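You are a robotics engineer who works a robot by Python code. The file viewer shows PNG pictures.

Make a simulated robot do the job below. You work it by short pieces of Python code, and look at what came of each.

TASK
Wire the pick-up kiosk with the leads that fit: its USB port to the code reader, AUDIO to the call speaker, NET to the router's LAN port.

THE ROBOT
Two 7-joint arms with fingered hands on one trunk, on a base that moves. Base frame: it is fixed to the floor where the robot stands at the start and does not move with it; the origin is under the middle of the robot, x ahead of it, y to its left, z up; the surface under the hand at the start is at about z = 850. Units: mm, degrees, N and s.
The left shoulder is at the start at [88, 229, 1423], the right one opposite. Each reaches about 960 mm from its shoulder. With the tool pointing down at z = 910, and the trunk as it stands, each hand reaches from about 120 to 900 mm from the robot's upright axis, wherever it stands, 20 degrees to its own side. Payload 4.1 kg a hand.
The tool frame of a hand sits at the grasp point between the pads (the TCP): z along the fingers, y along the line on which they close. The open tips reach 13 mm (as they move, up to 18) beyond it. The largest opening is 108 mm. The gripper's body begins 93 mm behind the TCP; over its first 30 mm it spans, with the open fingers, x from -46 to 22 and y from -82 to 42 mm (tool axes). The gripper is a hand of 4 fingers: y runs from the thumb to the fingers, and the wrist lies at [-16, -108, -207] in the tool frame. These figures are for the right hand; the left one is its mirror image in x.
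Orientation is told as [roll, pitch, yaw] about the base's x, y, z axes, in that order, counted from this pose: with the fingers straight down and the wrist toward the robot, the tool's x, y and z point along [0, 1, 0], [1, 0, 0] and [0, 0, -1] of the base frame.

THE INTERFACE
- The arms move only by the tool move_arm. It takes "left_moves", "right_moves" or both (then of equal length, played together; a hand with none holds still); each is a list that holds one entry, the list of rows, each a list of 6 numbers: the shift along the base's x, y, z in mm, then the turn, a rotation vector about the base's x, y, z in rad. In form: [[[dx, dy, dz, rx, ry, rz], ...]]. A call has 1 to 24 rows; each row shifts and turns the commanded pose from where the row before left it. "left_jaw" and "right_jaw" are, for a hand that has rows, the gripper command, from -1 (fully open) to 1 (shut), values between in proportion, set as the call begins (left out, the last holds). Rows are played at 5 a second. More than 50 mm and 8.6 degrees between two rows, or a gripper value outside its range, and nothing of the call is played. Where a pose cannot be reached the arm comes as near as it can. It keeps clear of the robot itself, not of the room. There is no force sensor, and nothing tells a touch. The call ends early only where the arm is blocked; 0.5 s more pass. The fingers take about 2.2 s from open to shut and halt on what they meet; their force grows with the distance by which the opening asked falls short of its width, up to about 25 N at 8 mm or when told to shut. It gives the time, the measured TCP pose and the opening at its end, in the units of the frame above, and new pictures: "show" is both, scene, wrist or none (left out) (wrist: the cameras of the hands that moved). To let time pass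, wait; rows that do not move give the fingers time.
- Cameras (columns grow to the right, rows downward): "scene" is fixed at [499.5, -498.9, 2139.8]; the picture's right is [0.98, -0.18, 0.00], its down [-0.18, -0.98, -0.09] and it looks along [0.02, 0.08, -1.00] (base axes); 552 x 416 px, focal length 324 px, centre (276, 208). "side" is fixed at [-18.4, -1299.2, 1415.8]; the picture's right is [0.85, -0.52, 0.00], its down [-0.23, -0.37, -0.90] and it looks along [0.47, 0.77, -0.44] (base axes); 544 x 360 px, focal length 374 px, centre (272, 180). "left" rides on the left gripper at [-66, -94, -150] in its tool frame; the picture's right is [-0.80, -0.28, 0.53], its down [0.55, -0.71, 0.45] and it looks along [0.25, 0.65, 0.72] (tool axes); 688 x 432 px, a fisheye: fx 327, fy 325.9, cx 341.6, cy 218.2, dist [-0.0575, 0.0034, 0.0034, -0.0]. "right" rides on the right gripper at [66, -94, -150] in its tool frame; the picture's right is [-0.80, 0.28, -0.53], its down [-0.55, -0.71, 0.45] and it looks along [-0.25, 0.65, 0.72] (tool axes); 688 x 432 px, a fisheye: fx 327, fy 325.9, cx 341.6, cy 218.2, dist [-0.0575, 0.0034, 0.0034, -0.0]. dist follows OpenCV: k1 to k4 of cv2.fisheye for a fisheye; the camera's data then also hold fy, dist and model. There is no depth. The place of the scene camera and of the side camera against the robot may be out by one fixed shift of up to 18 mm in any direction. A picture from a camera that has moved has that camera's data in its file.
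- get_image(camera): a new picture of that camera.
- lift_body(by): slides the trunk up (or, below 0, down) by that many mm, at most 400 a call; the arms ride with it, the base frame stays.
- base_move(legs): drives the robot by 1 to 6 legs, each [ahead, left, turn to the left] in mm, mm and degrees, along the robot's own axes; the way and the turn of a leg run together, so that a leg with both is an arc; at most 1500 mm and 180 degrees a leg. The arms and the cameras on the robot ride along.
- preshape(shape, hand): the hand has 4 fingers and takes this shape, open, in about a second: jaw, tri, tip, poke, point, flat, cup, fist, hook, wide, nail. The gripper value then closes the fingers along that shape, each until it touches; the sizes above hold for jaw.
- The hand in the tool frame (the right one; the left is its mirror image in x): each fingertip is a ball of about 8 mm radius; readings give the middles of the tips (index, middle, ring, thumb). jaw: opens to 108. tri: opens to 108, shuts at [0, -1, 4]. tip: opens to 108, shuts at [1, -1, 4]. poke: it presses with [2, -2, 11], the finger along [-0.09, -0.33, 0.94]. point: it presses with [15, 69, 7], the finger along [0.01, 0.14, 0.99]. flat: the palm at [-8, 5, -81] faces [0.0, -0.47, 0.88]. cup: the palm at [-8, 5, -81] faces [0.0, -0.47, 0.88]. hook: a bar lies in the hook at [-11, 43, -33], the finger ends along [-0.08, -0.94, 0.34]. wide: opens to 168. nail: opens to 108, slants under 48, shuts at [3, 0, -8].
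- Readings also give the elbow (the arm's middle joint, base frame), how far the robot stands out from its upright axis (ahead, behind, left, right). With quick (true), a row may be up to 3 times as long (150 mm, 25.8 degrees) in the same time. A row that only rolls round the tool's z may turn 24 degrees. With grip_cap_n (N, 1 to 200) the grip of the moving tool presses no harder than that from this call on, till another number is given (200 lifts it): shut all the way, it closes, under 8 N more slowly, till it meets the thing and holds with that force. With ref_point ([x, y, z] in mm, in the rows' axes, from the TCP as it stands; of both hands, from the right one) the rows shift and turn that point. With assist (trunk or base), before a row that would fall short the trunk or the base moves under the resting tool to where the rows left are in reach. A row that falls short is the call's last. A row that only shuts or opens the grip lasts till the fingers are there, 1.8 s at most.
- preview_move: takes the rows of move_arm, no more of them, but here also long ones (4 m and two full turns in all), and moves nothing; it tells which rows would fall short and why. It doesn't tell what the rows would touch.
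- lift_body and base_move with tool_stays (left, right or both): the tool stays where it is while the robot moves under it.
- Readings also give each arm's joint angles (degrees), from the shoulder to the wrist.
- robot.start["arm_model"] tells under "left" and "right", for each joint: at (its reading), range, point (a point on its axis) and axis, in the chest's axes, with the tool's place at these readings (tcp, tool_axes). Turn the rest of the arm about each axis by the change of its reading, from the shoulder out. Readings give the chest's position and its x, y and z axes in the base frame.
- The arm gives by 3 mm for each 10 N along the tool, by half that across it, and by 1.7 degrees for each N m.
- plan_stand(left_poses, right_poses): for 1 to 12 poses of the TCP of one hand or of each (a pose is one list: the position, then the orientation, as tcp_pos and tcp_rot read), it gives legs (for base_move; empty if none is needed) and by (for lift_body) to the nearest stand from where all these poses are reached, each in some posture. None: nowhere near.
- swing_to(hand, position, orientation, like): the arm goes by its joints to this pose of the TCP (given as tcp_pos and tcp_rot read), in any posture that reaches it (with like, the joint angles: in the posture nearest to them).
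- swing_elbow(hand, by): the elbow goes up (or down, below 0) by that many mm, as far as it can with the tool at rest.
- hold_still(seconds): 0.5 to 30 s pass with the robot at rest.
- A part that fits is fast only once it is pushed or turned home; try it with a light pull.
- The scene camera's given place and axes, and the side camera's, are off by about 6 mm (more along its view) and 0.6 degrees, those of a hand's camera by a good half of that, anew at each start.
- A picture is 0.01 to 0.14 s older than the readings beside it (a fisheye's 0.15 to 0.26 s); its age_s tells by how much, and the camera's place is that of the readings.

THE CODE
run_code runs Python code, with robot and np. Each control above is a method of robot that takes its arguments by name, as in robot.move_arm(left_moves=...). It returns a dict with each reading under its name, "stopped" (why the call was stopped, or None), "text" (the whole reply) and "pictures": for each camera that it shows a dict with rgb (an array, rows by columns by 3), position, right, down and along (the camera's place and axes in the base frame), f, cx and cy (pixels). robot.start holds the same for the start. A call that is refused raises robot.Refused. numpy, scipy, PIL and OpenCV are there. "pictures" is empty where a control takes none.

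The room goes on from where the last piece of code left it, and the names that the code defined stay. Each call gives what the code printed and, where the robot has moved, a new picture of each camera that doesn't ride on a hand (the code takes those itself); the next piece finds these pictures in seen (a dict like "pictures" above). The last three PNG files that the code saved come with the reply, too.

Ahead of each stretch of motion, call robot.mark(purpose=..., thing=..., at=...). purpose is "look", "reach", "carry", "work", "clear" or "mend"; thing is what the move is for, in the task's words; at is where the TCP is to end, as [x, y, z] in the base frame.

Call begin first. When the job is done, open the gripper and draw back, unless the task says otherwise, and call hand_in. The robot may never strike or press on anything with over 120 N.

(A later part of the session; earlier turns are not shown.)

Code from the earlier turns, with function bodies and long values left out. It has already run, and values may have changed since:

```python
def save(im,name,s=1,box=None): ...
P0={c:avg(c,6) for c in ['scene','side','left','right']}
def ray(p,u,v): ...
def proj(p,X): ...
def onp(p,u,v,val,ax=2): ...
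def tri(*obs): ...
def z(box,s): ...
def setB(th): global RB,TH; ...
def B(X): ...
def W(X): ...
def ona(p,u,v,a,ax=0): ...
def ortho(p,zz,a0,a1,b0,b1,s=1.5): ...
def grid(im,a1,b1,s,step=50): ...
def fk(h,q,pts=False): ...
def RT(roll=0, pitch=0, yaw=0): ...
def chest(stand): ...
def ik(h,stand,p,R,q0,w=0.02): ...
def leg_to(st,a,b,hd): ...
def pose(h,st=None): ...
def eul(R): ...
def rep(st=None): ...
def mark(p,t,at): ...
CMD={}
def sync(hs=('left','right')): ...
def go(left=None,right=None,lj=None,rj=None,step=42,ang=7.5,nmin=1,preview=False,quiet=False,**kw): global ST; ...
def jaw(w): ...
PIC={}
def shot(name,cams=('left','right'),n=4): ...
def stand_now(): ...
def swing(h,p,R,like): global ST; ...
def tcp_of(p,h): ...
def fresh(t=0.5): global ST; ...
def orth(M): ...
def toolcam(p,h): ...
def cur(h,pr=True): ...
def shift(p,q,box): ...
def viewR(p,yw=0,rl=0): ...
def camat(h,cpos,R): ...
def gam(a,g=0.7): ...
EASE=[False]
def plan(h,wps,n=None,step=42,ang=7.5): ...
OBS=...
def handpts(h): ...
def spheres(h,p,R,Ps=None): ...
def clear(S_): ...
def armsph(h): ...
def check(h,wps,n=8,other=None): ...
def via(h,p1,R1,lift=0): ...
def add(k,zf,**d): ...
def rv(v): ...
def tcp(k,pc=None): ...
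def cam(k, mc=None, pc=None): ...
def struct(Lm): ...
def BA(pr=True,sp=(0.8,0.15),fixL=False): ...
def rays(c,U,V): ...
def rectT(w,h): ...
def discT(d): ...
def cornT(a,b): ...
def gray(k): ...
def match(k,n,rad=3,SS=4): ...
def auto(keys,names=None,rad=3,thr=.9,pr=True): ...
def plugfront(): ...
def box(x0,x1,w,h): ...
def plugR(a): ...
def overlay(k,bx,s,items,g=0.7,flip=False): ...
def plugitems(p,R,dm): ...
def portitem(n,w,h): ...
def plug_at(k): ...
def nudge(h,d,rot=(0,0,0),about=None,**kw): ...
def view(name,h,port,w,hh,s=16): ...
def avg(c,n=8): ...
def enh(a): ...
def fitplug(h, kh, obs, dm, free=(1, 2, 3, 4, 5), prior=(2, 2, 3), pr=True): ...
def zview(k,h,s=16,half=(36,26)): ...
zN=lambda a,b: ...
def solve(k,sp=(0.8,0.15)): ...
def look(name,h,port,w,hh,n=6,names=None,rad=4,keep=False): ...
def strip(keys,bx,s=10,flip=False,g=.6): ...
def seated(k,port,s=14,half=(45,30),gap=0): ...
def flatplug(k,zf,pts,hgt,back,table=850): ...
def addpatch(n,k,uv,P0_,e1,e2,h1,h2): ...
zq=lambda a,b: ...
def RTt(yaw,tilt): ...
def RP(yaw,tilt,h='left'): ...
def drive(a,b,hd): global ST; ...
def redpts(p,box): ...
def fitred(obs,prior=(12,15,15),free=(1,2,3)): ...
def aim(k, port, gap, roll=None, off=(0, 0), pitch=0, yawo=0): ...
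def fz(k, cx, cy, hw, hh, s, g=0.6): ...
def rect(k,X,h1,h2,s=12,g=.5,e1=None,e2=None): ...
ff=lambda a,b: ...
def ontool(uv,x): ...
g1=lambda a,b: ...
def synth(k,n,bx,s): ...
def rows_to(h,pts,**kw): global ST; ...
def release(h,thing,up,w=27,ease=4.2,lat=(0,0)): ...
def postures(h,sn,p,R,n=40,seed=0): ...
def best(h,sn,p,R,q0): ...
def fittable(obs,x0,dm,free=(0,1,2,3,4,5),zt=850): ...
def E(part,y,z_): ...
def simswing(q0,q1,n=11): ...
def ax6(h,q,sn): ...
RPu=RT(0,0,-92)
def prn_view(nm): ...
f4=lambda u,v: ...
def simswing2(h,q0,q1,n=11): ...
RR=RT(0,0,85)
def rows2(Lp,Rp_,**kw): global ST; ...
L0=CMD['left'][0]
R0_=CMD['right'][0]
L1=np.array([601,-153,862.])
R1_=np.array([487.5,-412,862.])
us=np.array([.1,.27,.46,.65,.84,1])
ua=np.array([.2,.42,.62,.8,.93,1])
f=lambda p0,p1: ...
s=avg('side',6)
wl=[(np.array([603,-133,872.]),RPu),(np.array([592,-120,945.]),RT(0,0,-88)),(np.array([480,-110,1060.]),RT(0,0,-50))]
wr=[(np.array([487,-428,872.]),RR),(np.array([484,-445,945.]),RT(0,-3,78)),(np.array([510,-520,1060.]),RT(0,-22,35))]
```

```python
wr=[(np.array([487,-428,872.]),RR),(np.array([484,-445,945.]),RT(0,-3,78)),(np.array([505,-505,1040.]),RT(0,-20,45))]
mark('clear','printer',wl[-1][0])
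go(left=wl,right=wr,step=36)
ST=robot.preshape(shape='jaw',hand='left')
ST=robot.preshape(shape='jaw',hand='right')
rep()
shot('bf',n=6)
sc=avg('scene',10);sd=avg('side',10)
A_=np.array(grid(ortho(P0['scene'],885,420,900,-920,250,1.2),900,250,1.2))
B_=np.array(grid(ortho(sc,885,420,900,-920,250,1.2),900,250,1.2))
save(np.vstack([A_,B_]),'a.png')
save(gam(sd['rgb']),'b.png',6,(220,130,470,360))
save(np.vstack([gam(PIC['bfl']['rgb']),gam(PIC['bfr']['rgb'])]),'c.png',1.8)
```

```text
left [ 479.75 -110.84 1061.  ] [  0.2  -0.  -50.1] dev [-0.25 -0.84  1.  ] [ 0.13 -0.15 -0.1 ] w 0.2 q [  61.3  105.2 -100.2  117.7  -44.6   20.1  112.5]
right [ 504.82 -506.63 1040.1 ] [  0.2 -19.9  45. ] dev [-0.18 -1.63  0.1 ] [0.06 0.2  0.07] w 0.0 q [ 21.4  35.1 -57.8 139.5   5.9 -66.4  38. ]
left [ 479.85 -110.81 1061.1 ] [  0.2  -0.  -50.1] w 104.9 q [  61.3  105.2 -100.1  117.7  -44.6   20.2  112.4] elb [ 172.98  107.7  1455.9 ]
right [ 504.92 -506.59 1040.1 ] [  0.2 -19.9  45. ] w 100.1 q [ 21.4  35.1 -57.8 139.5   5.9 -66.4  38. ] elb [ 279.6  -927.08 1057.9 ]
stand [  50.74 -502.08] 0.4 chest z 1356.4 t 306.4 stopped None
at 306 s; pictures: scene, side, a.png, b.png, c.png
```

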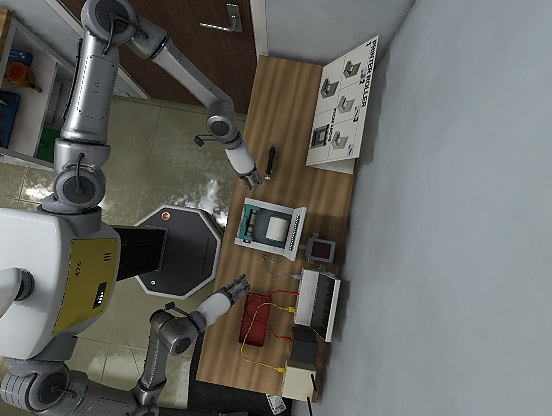

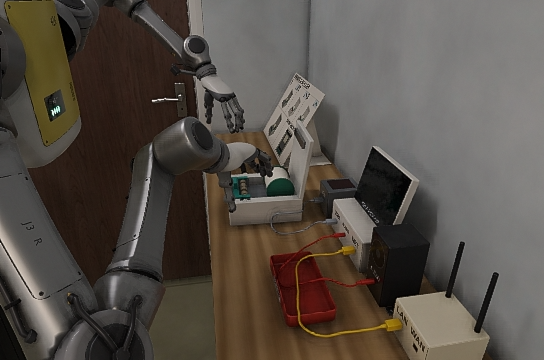

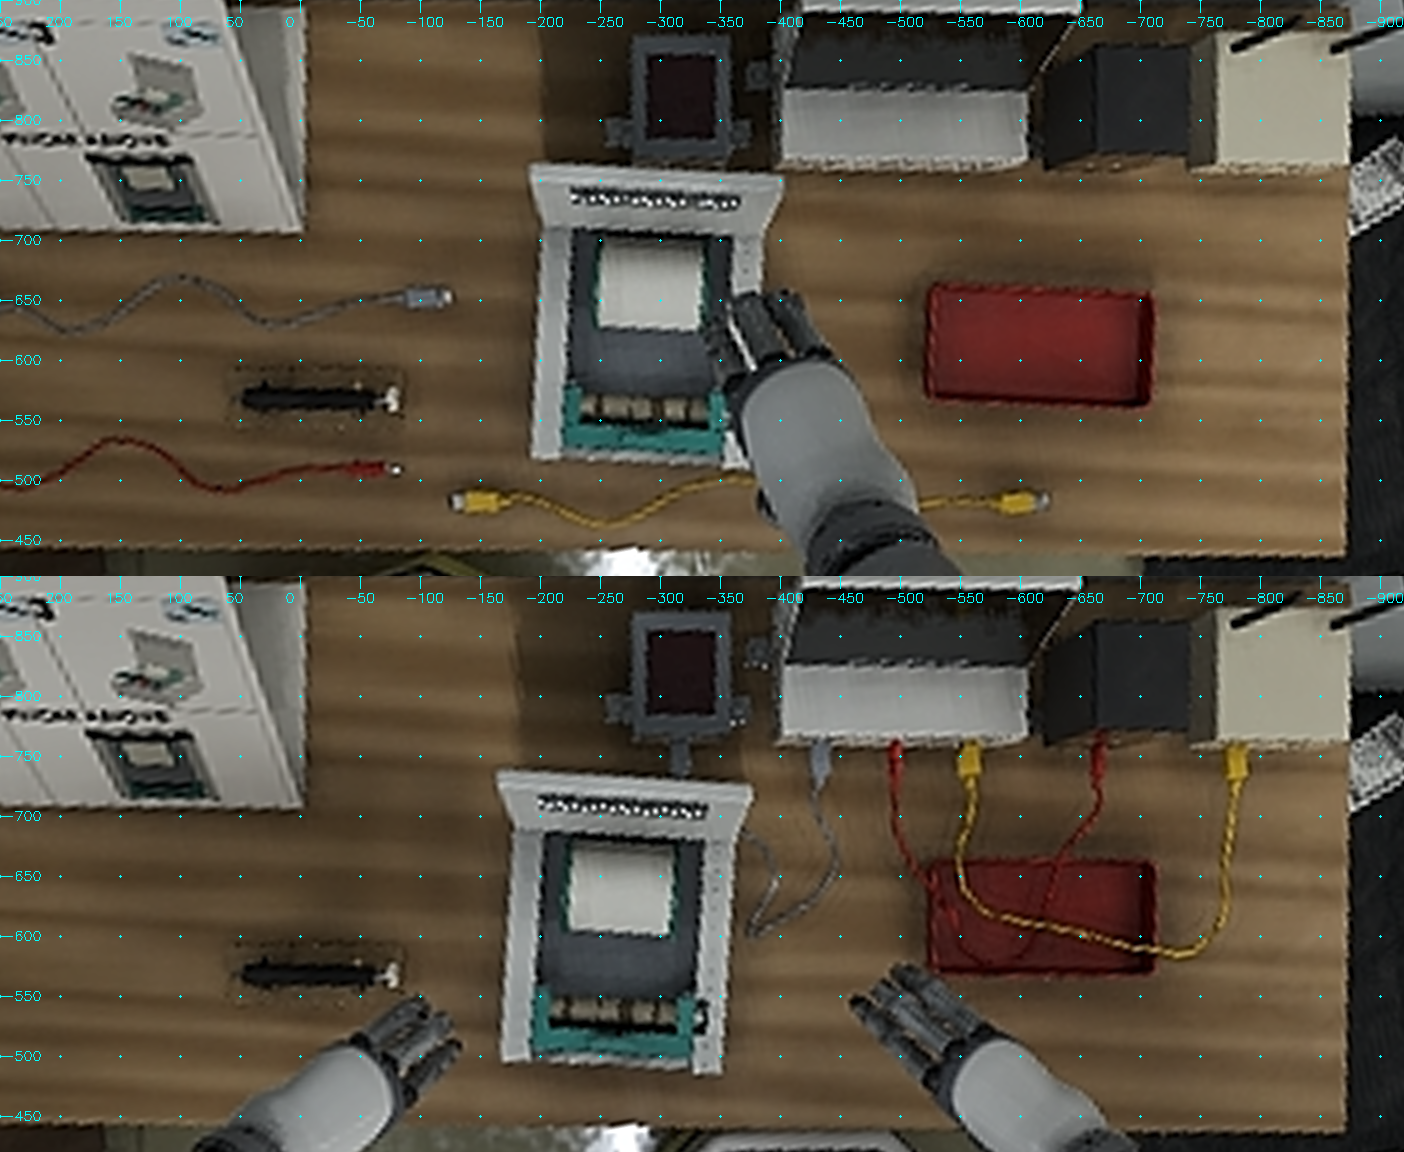

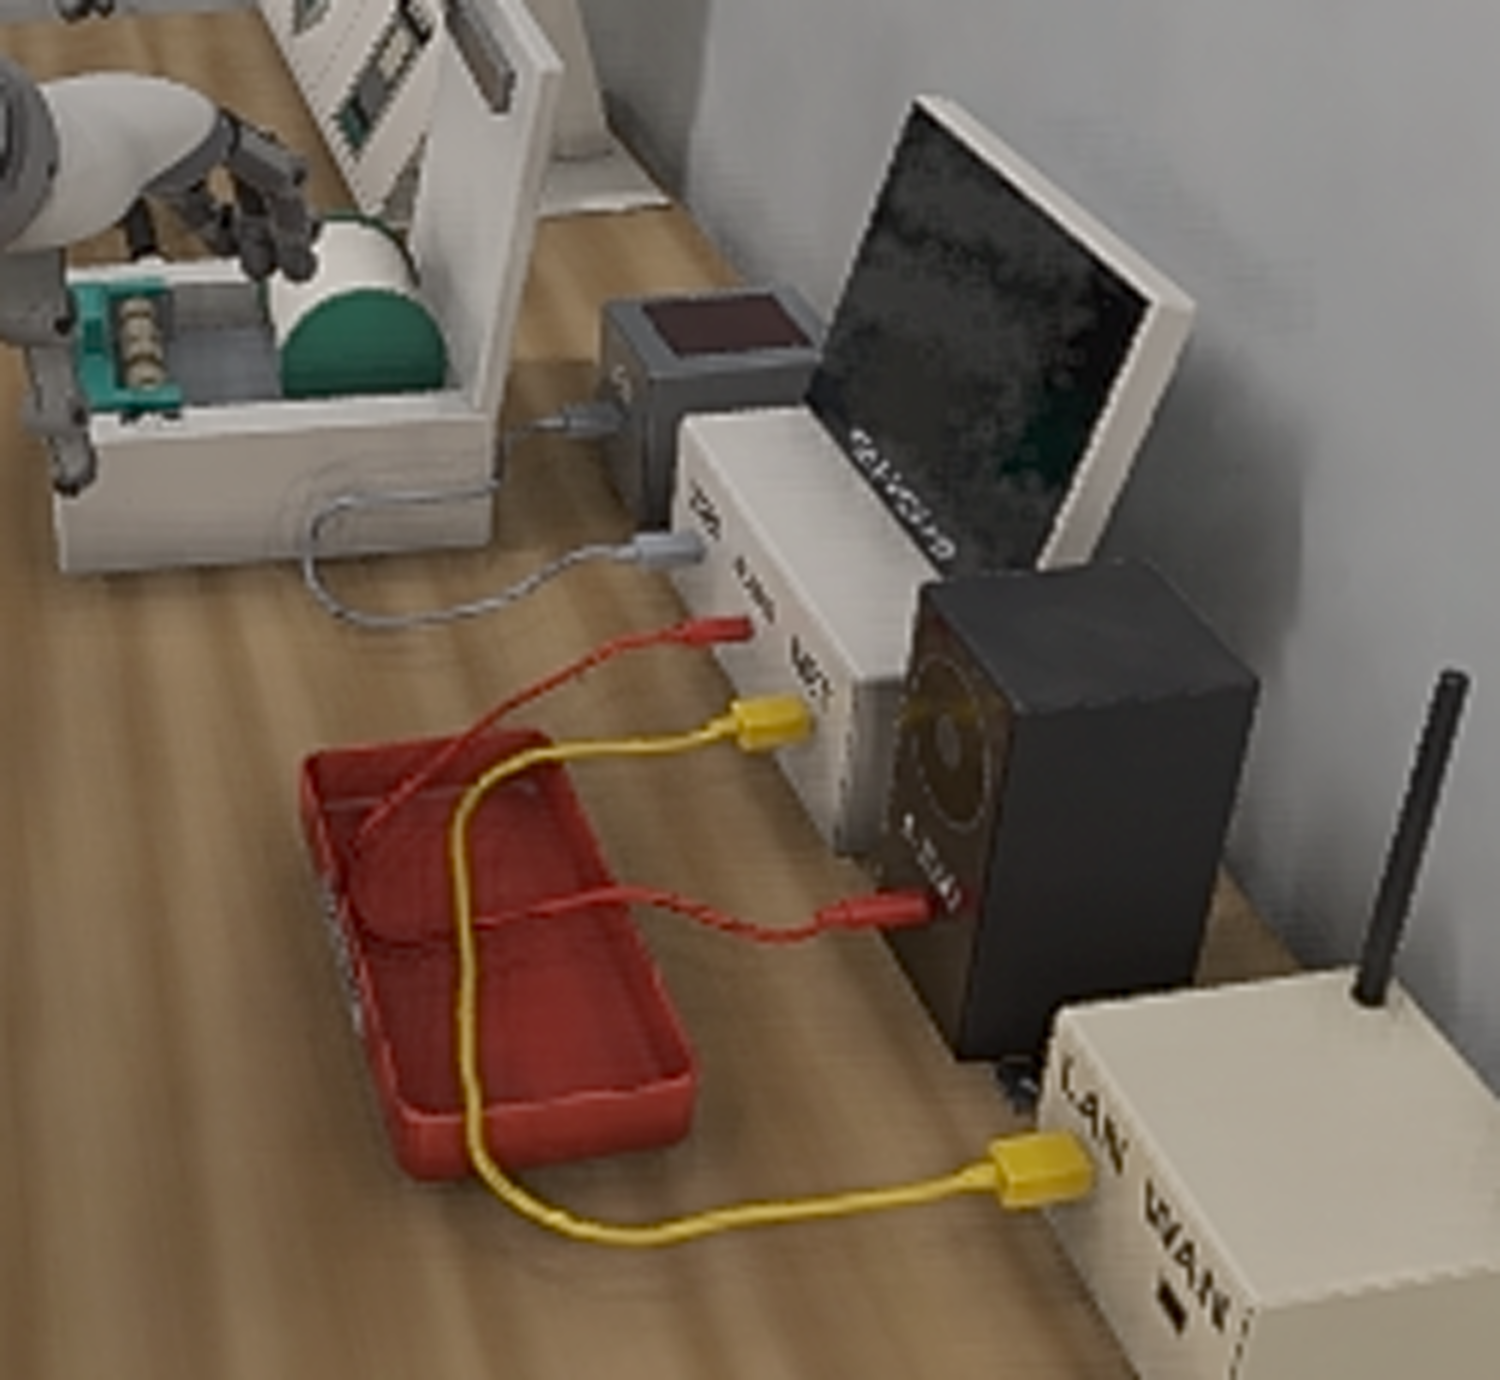

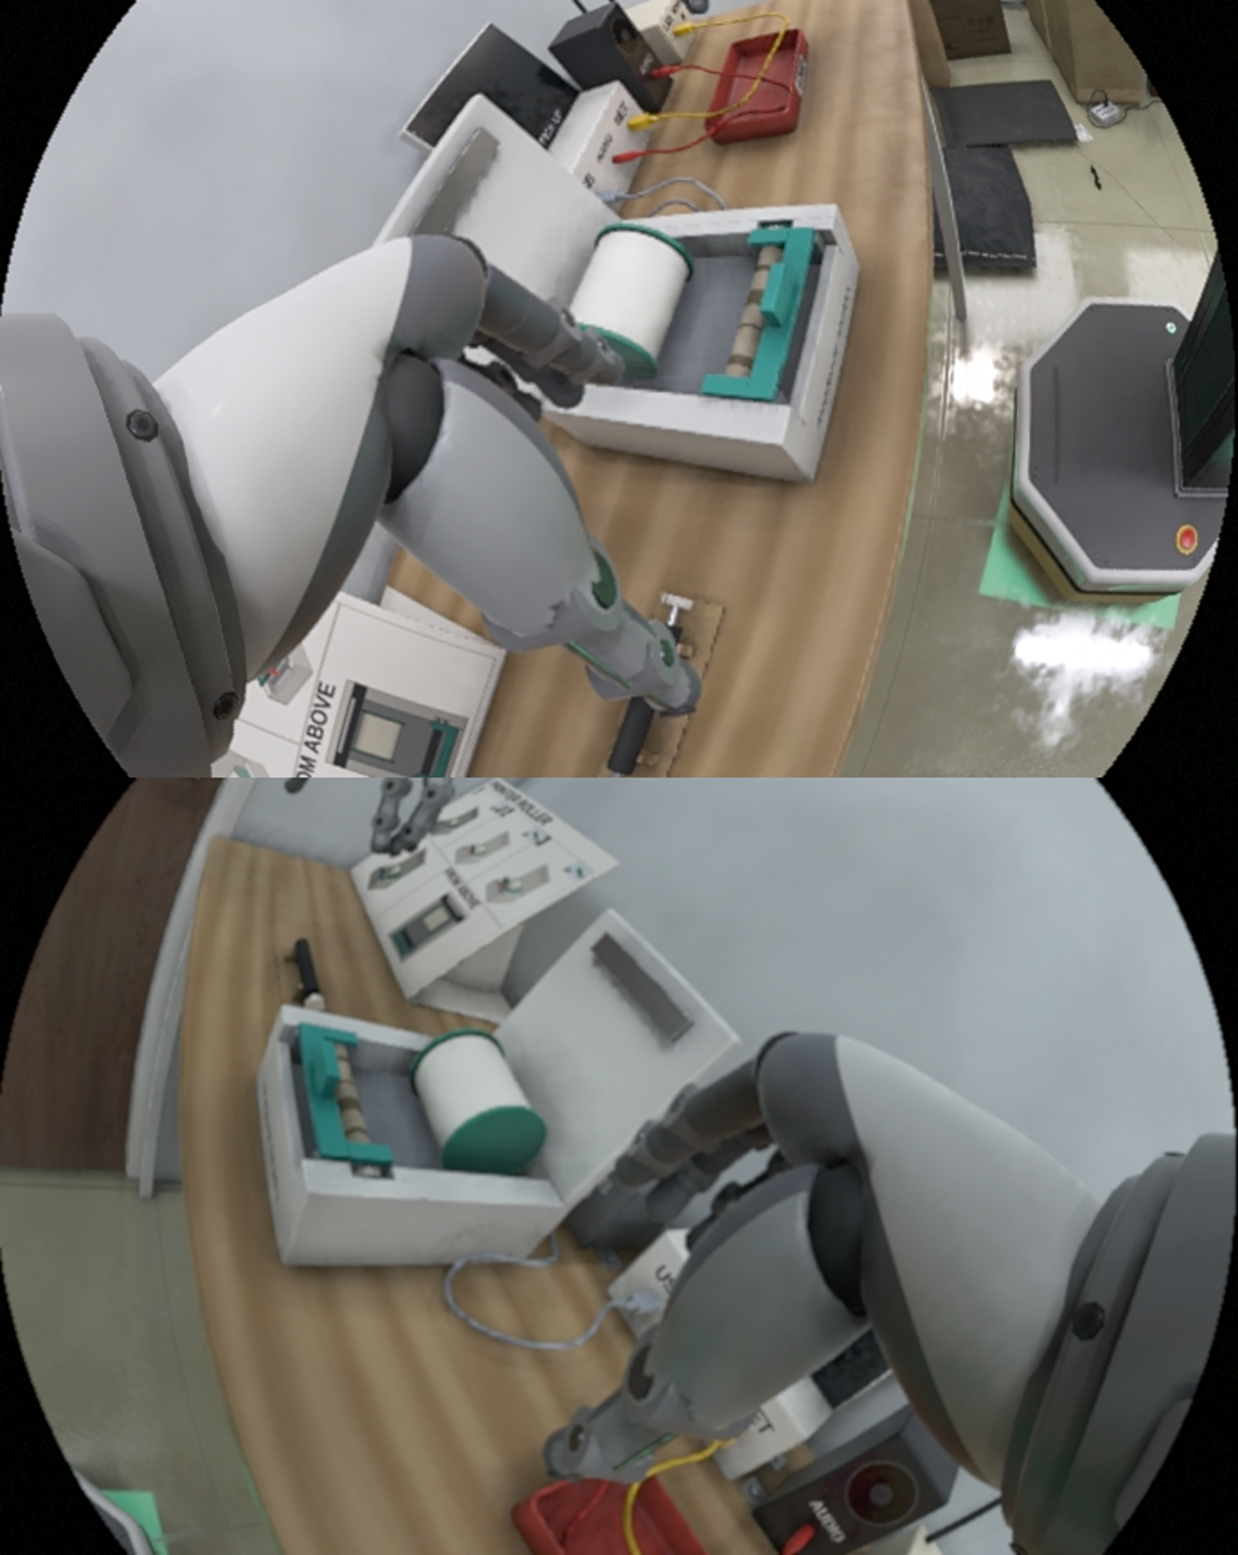

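Request:
hand_in()

```text
Handed in.
```

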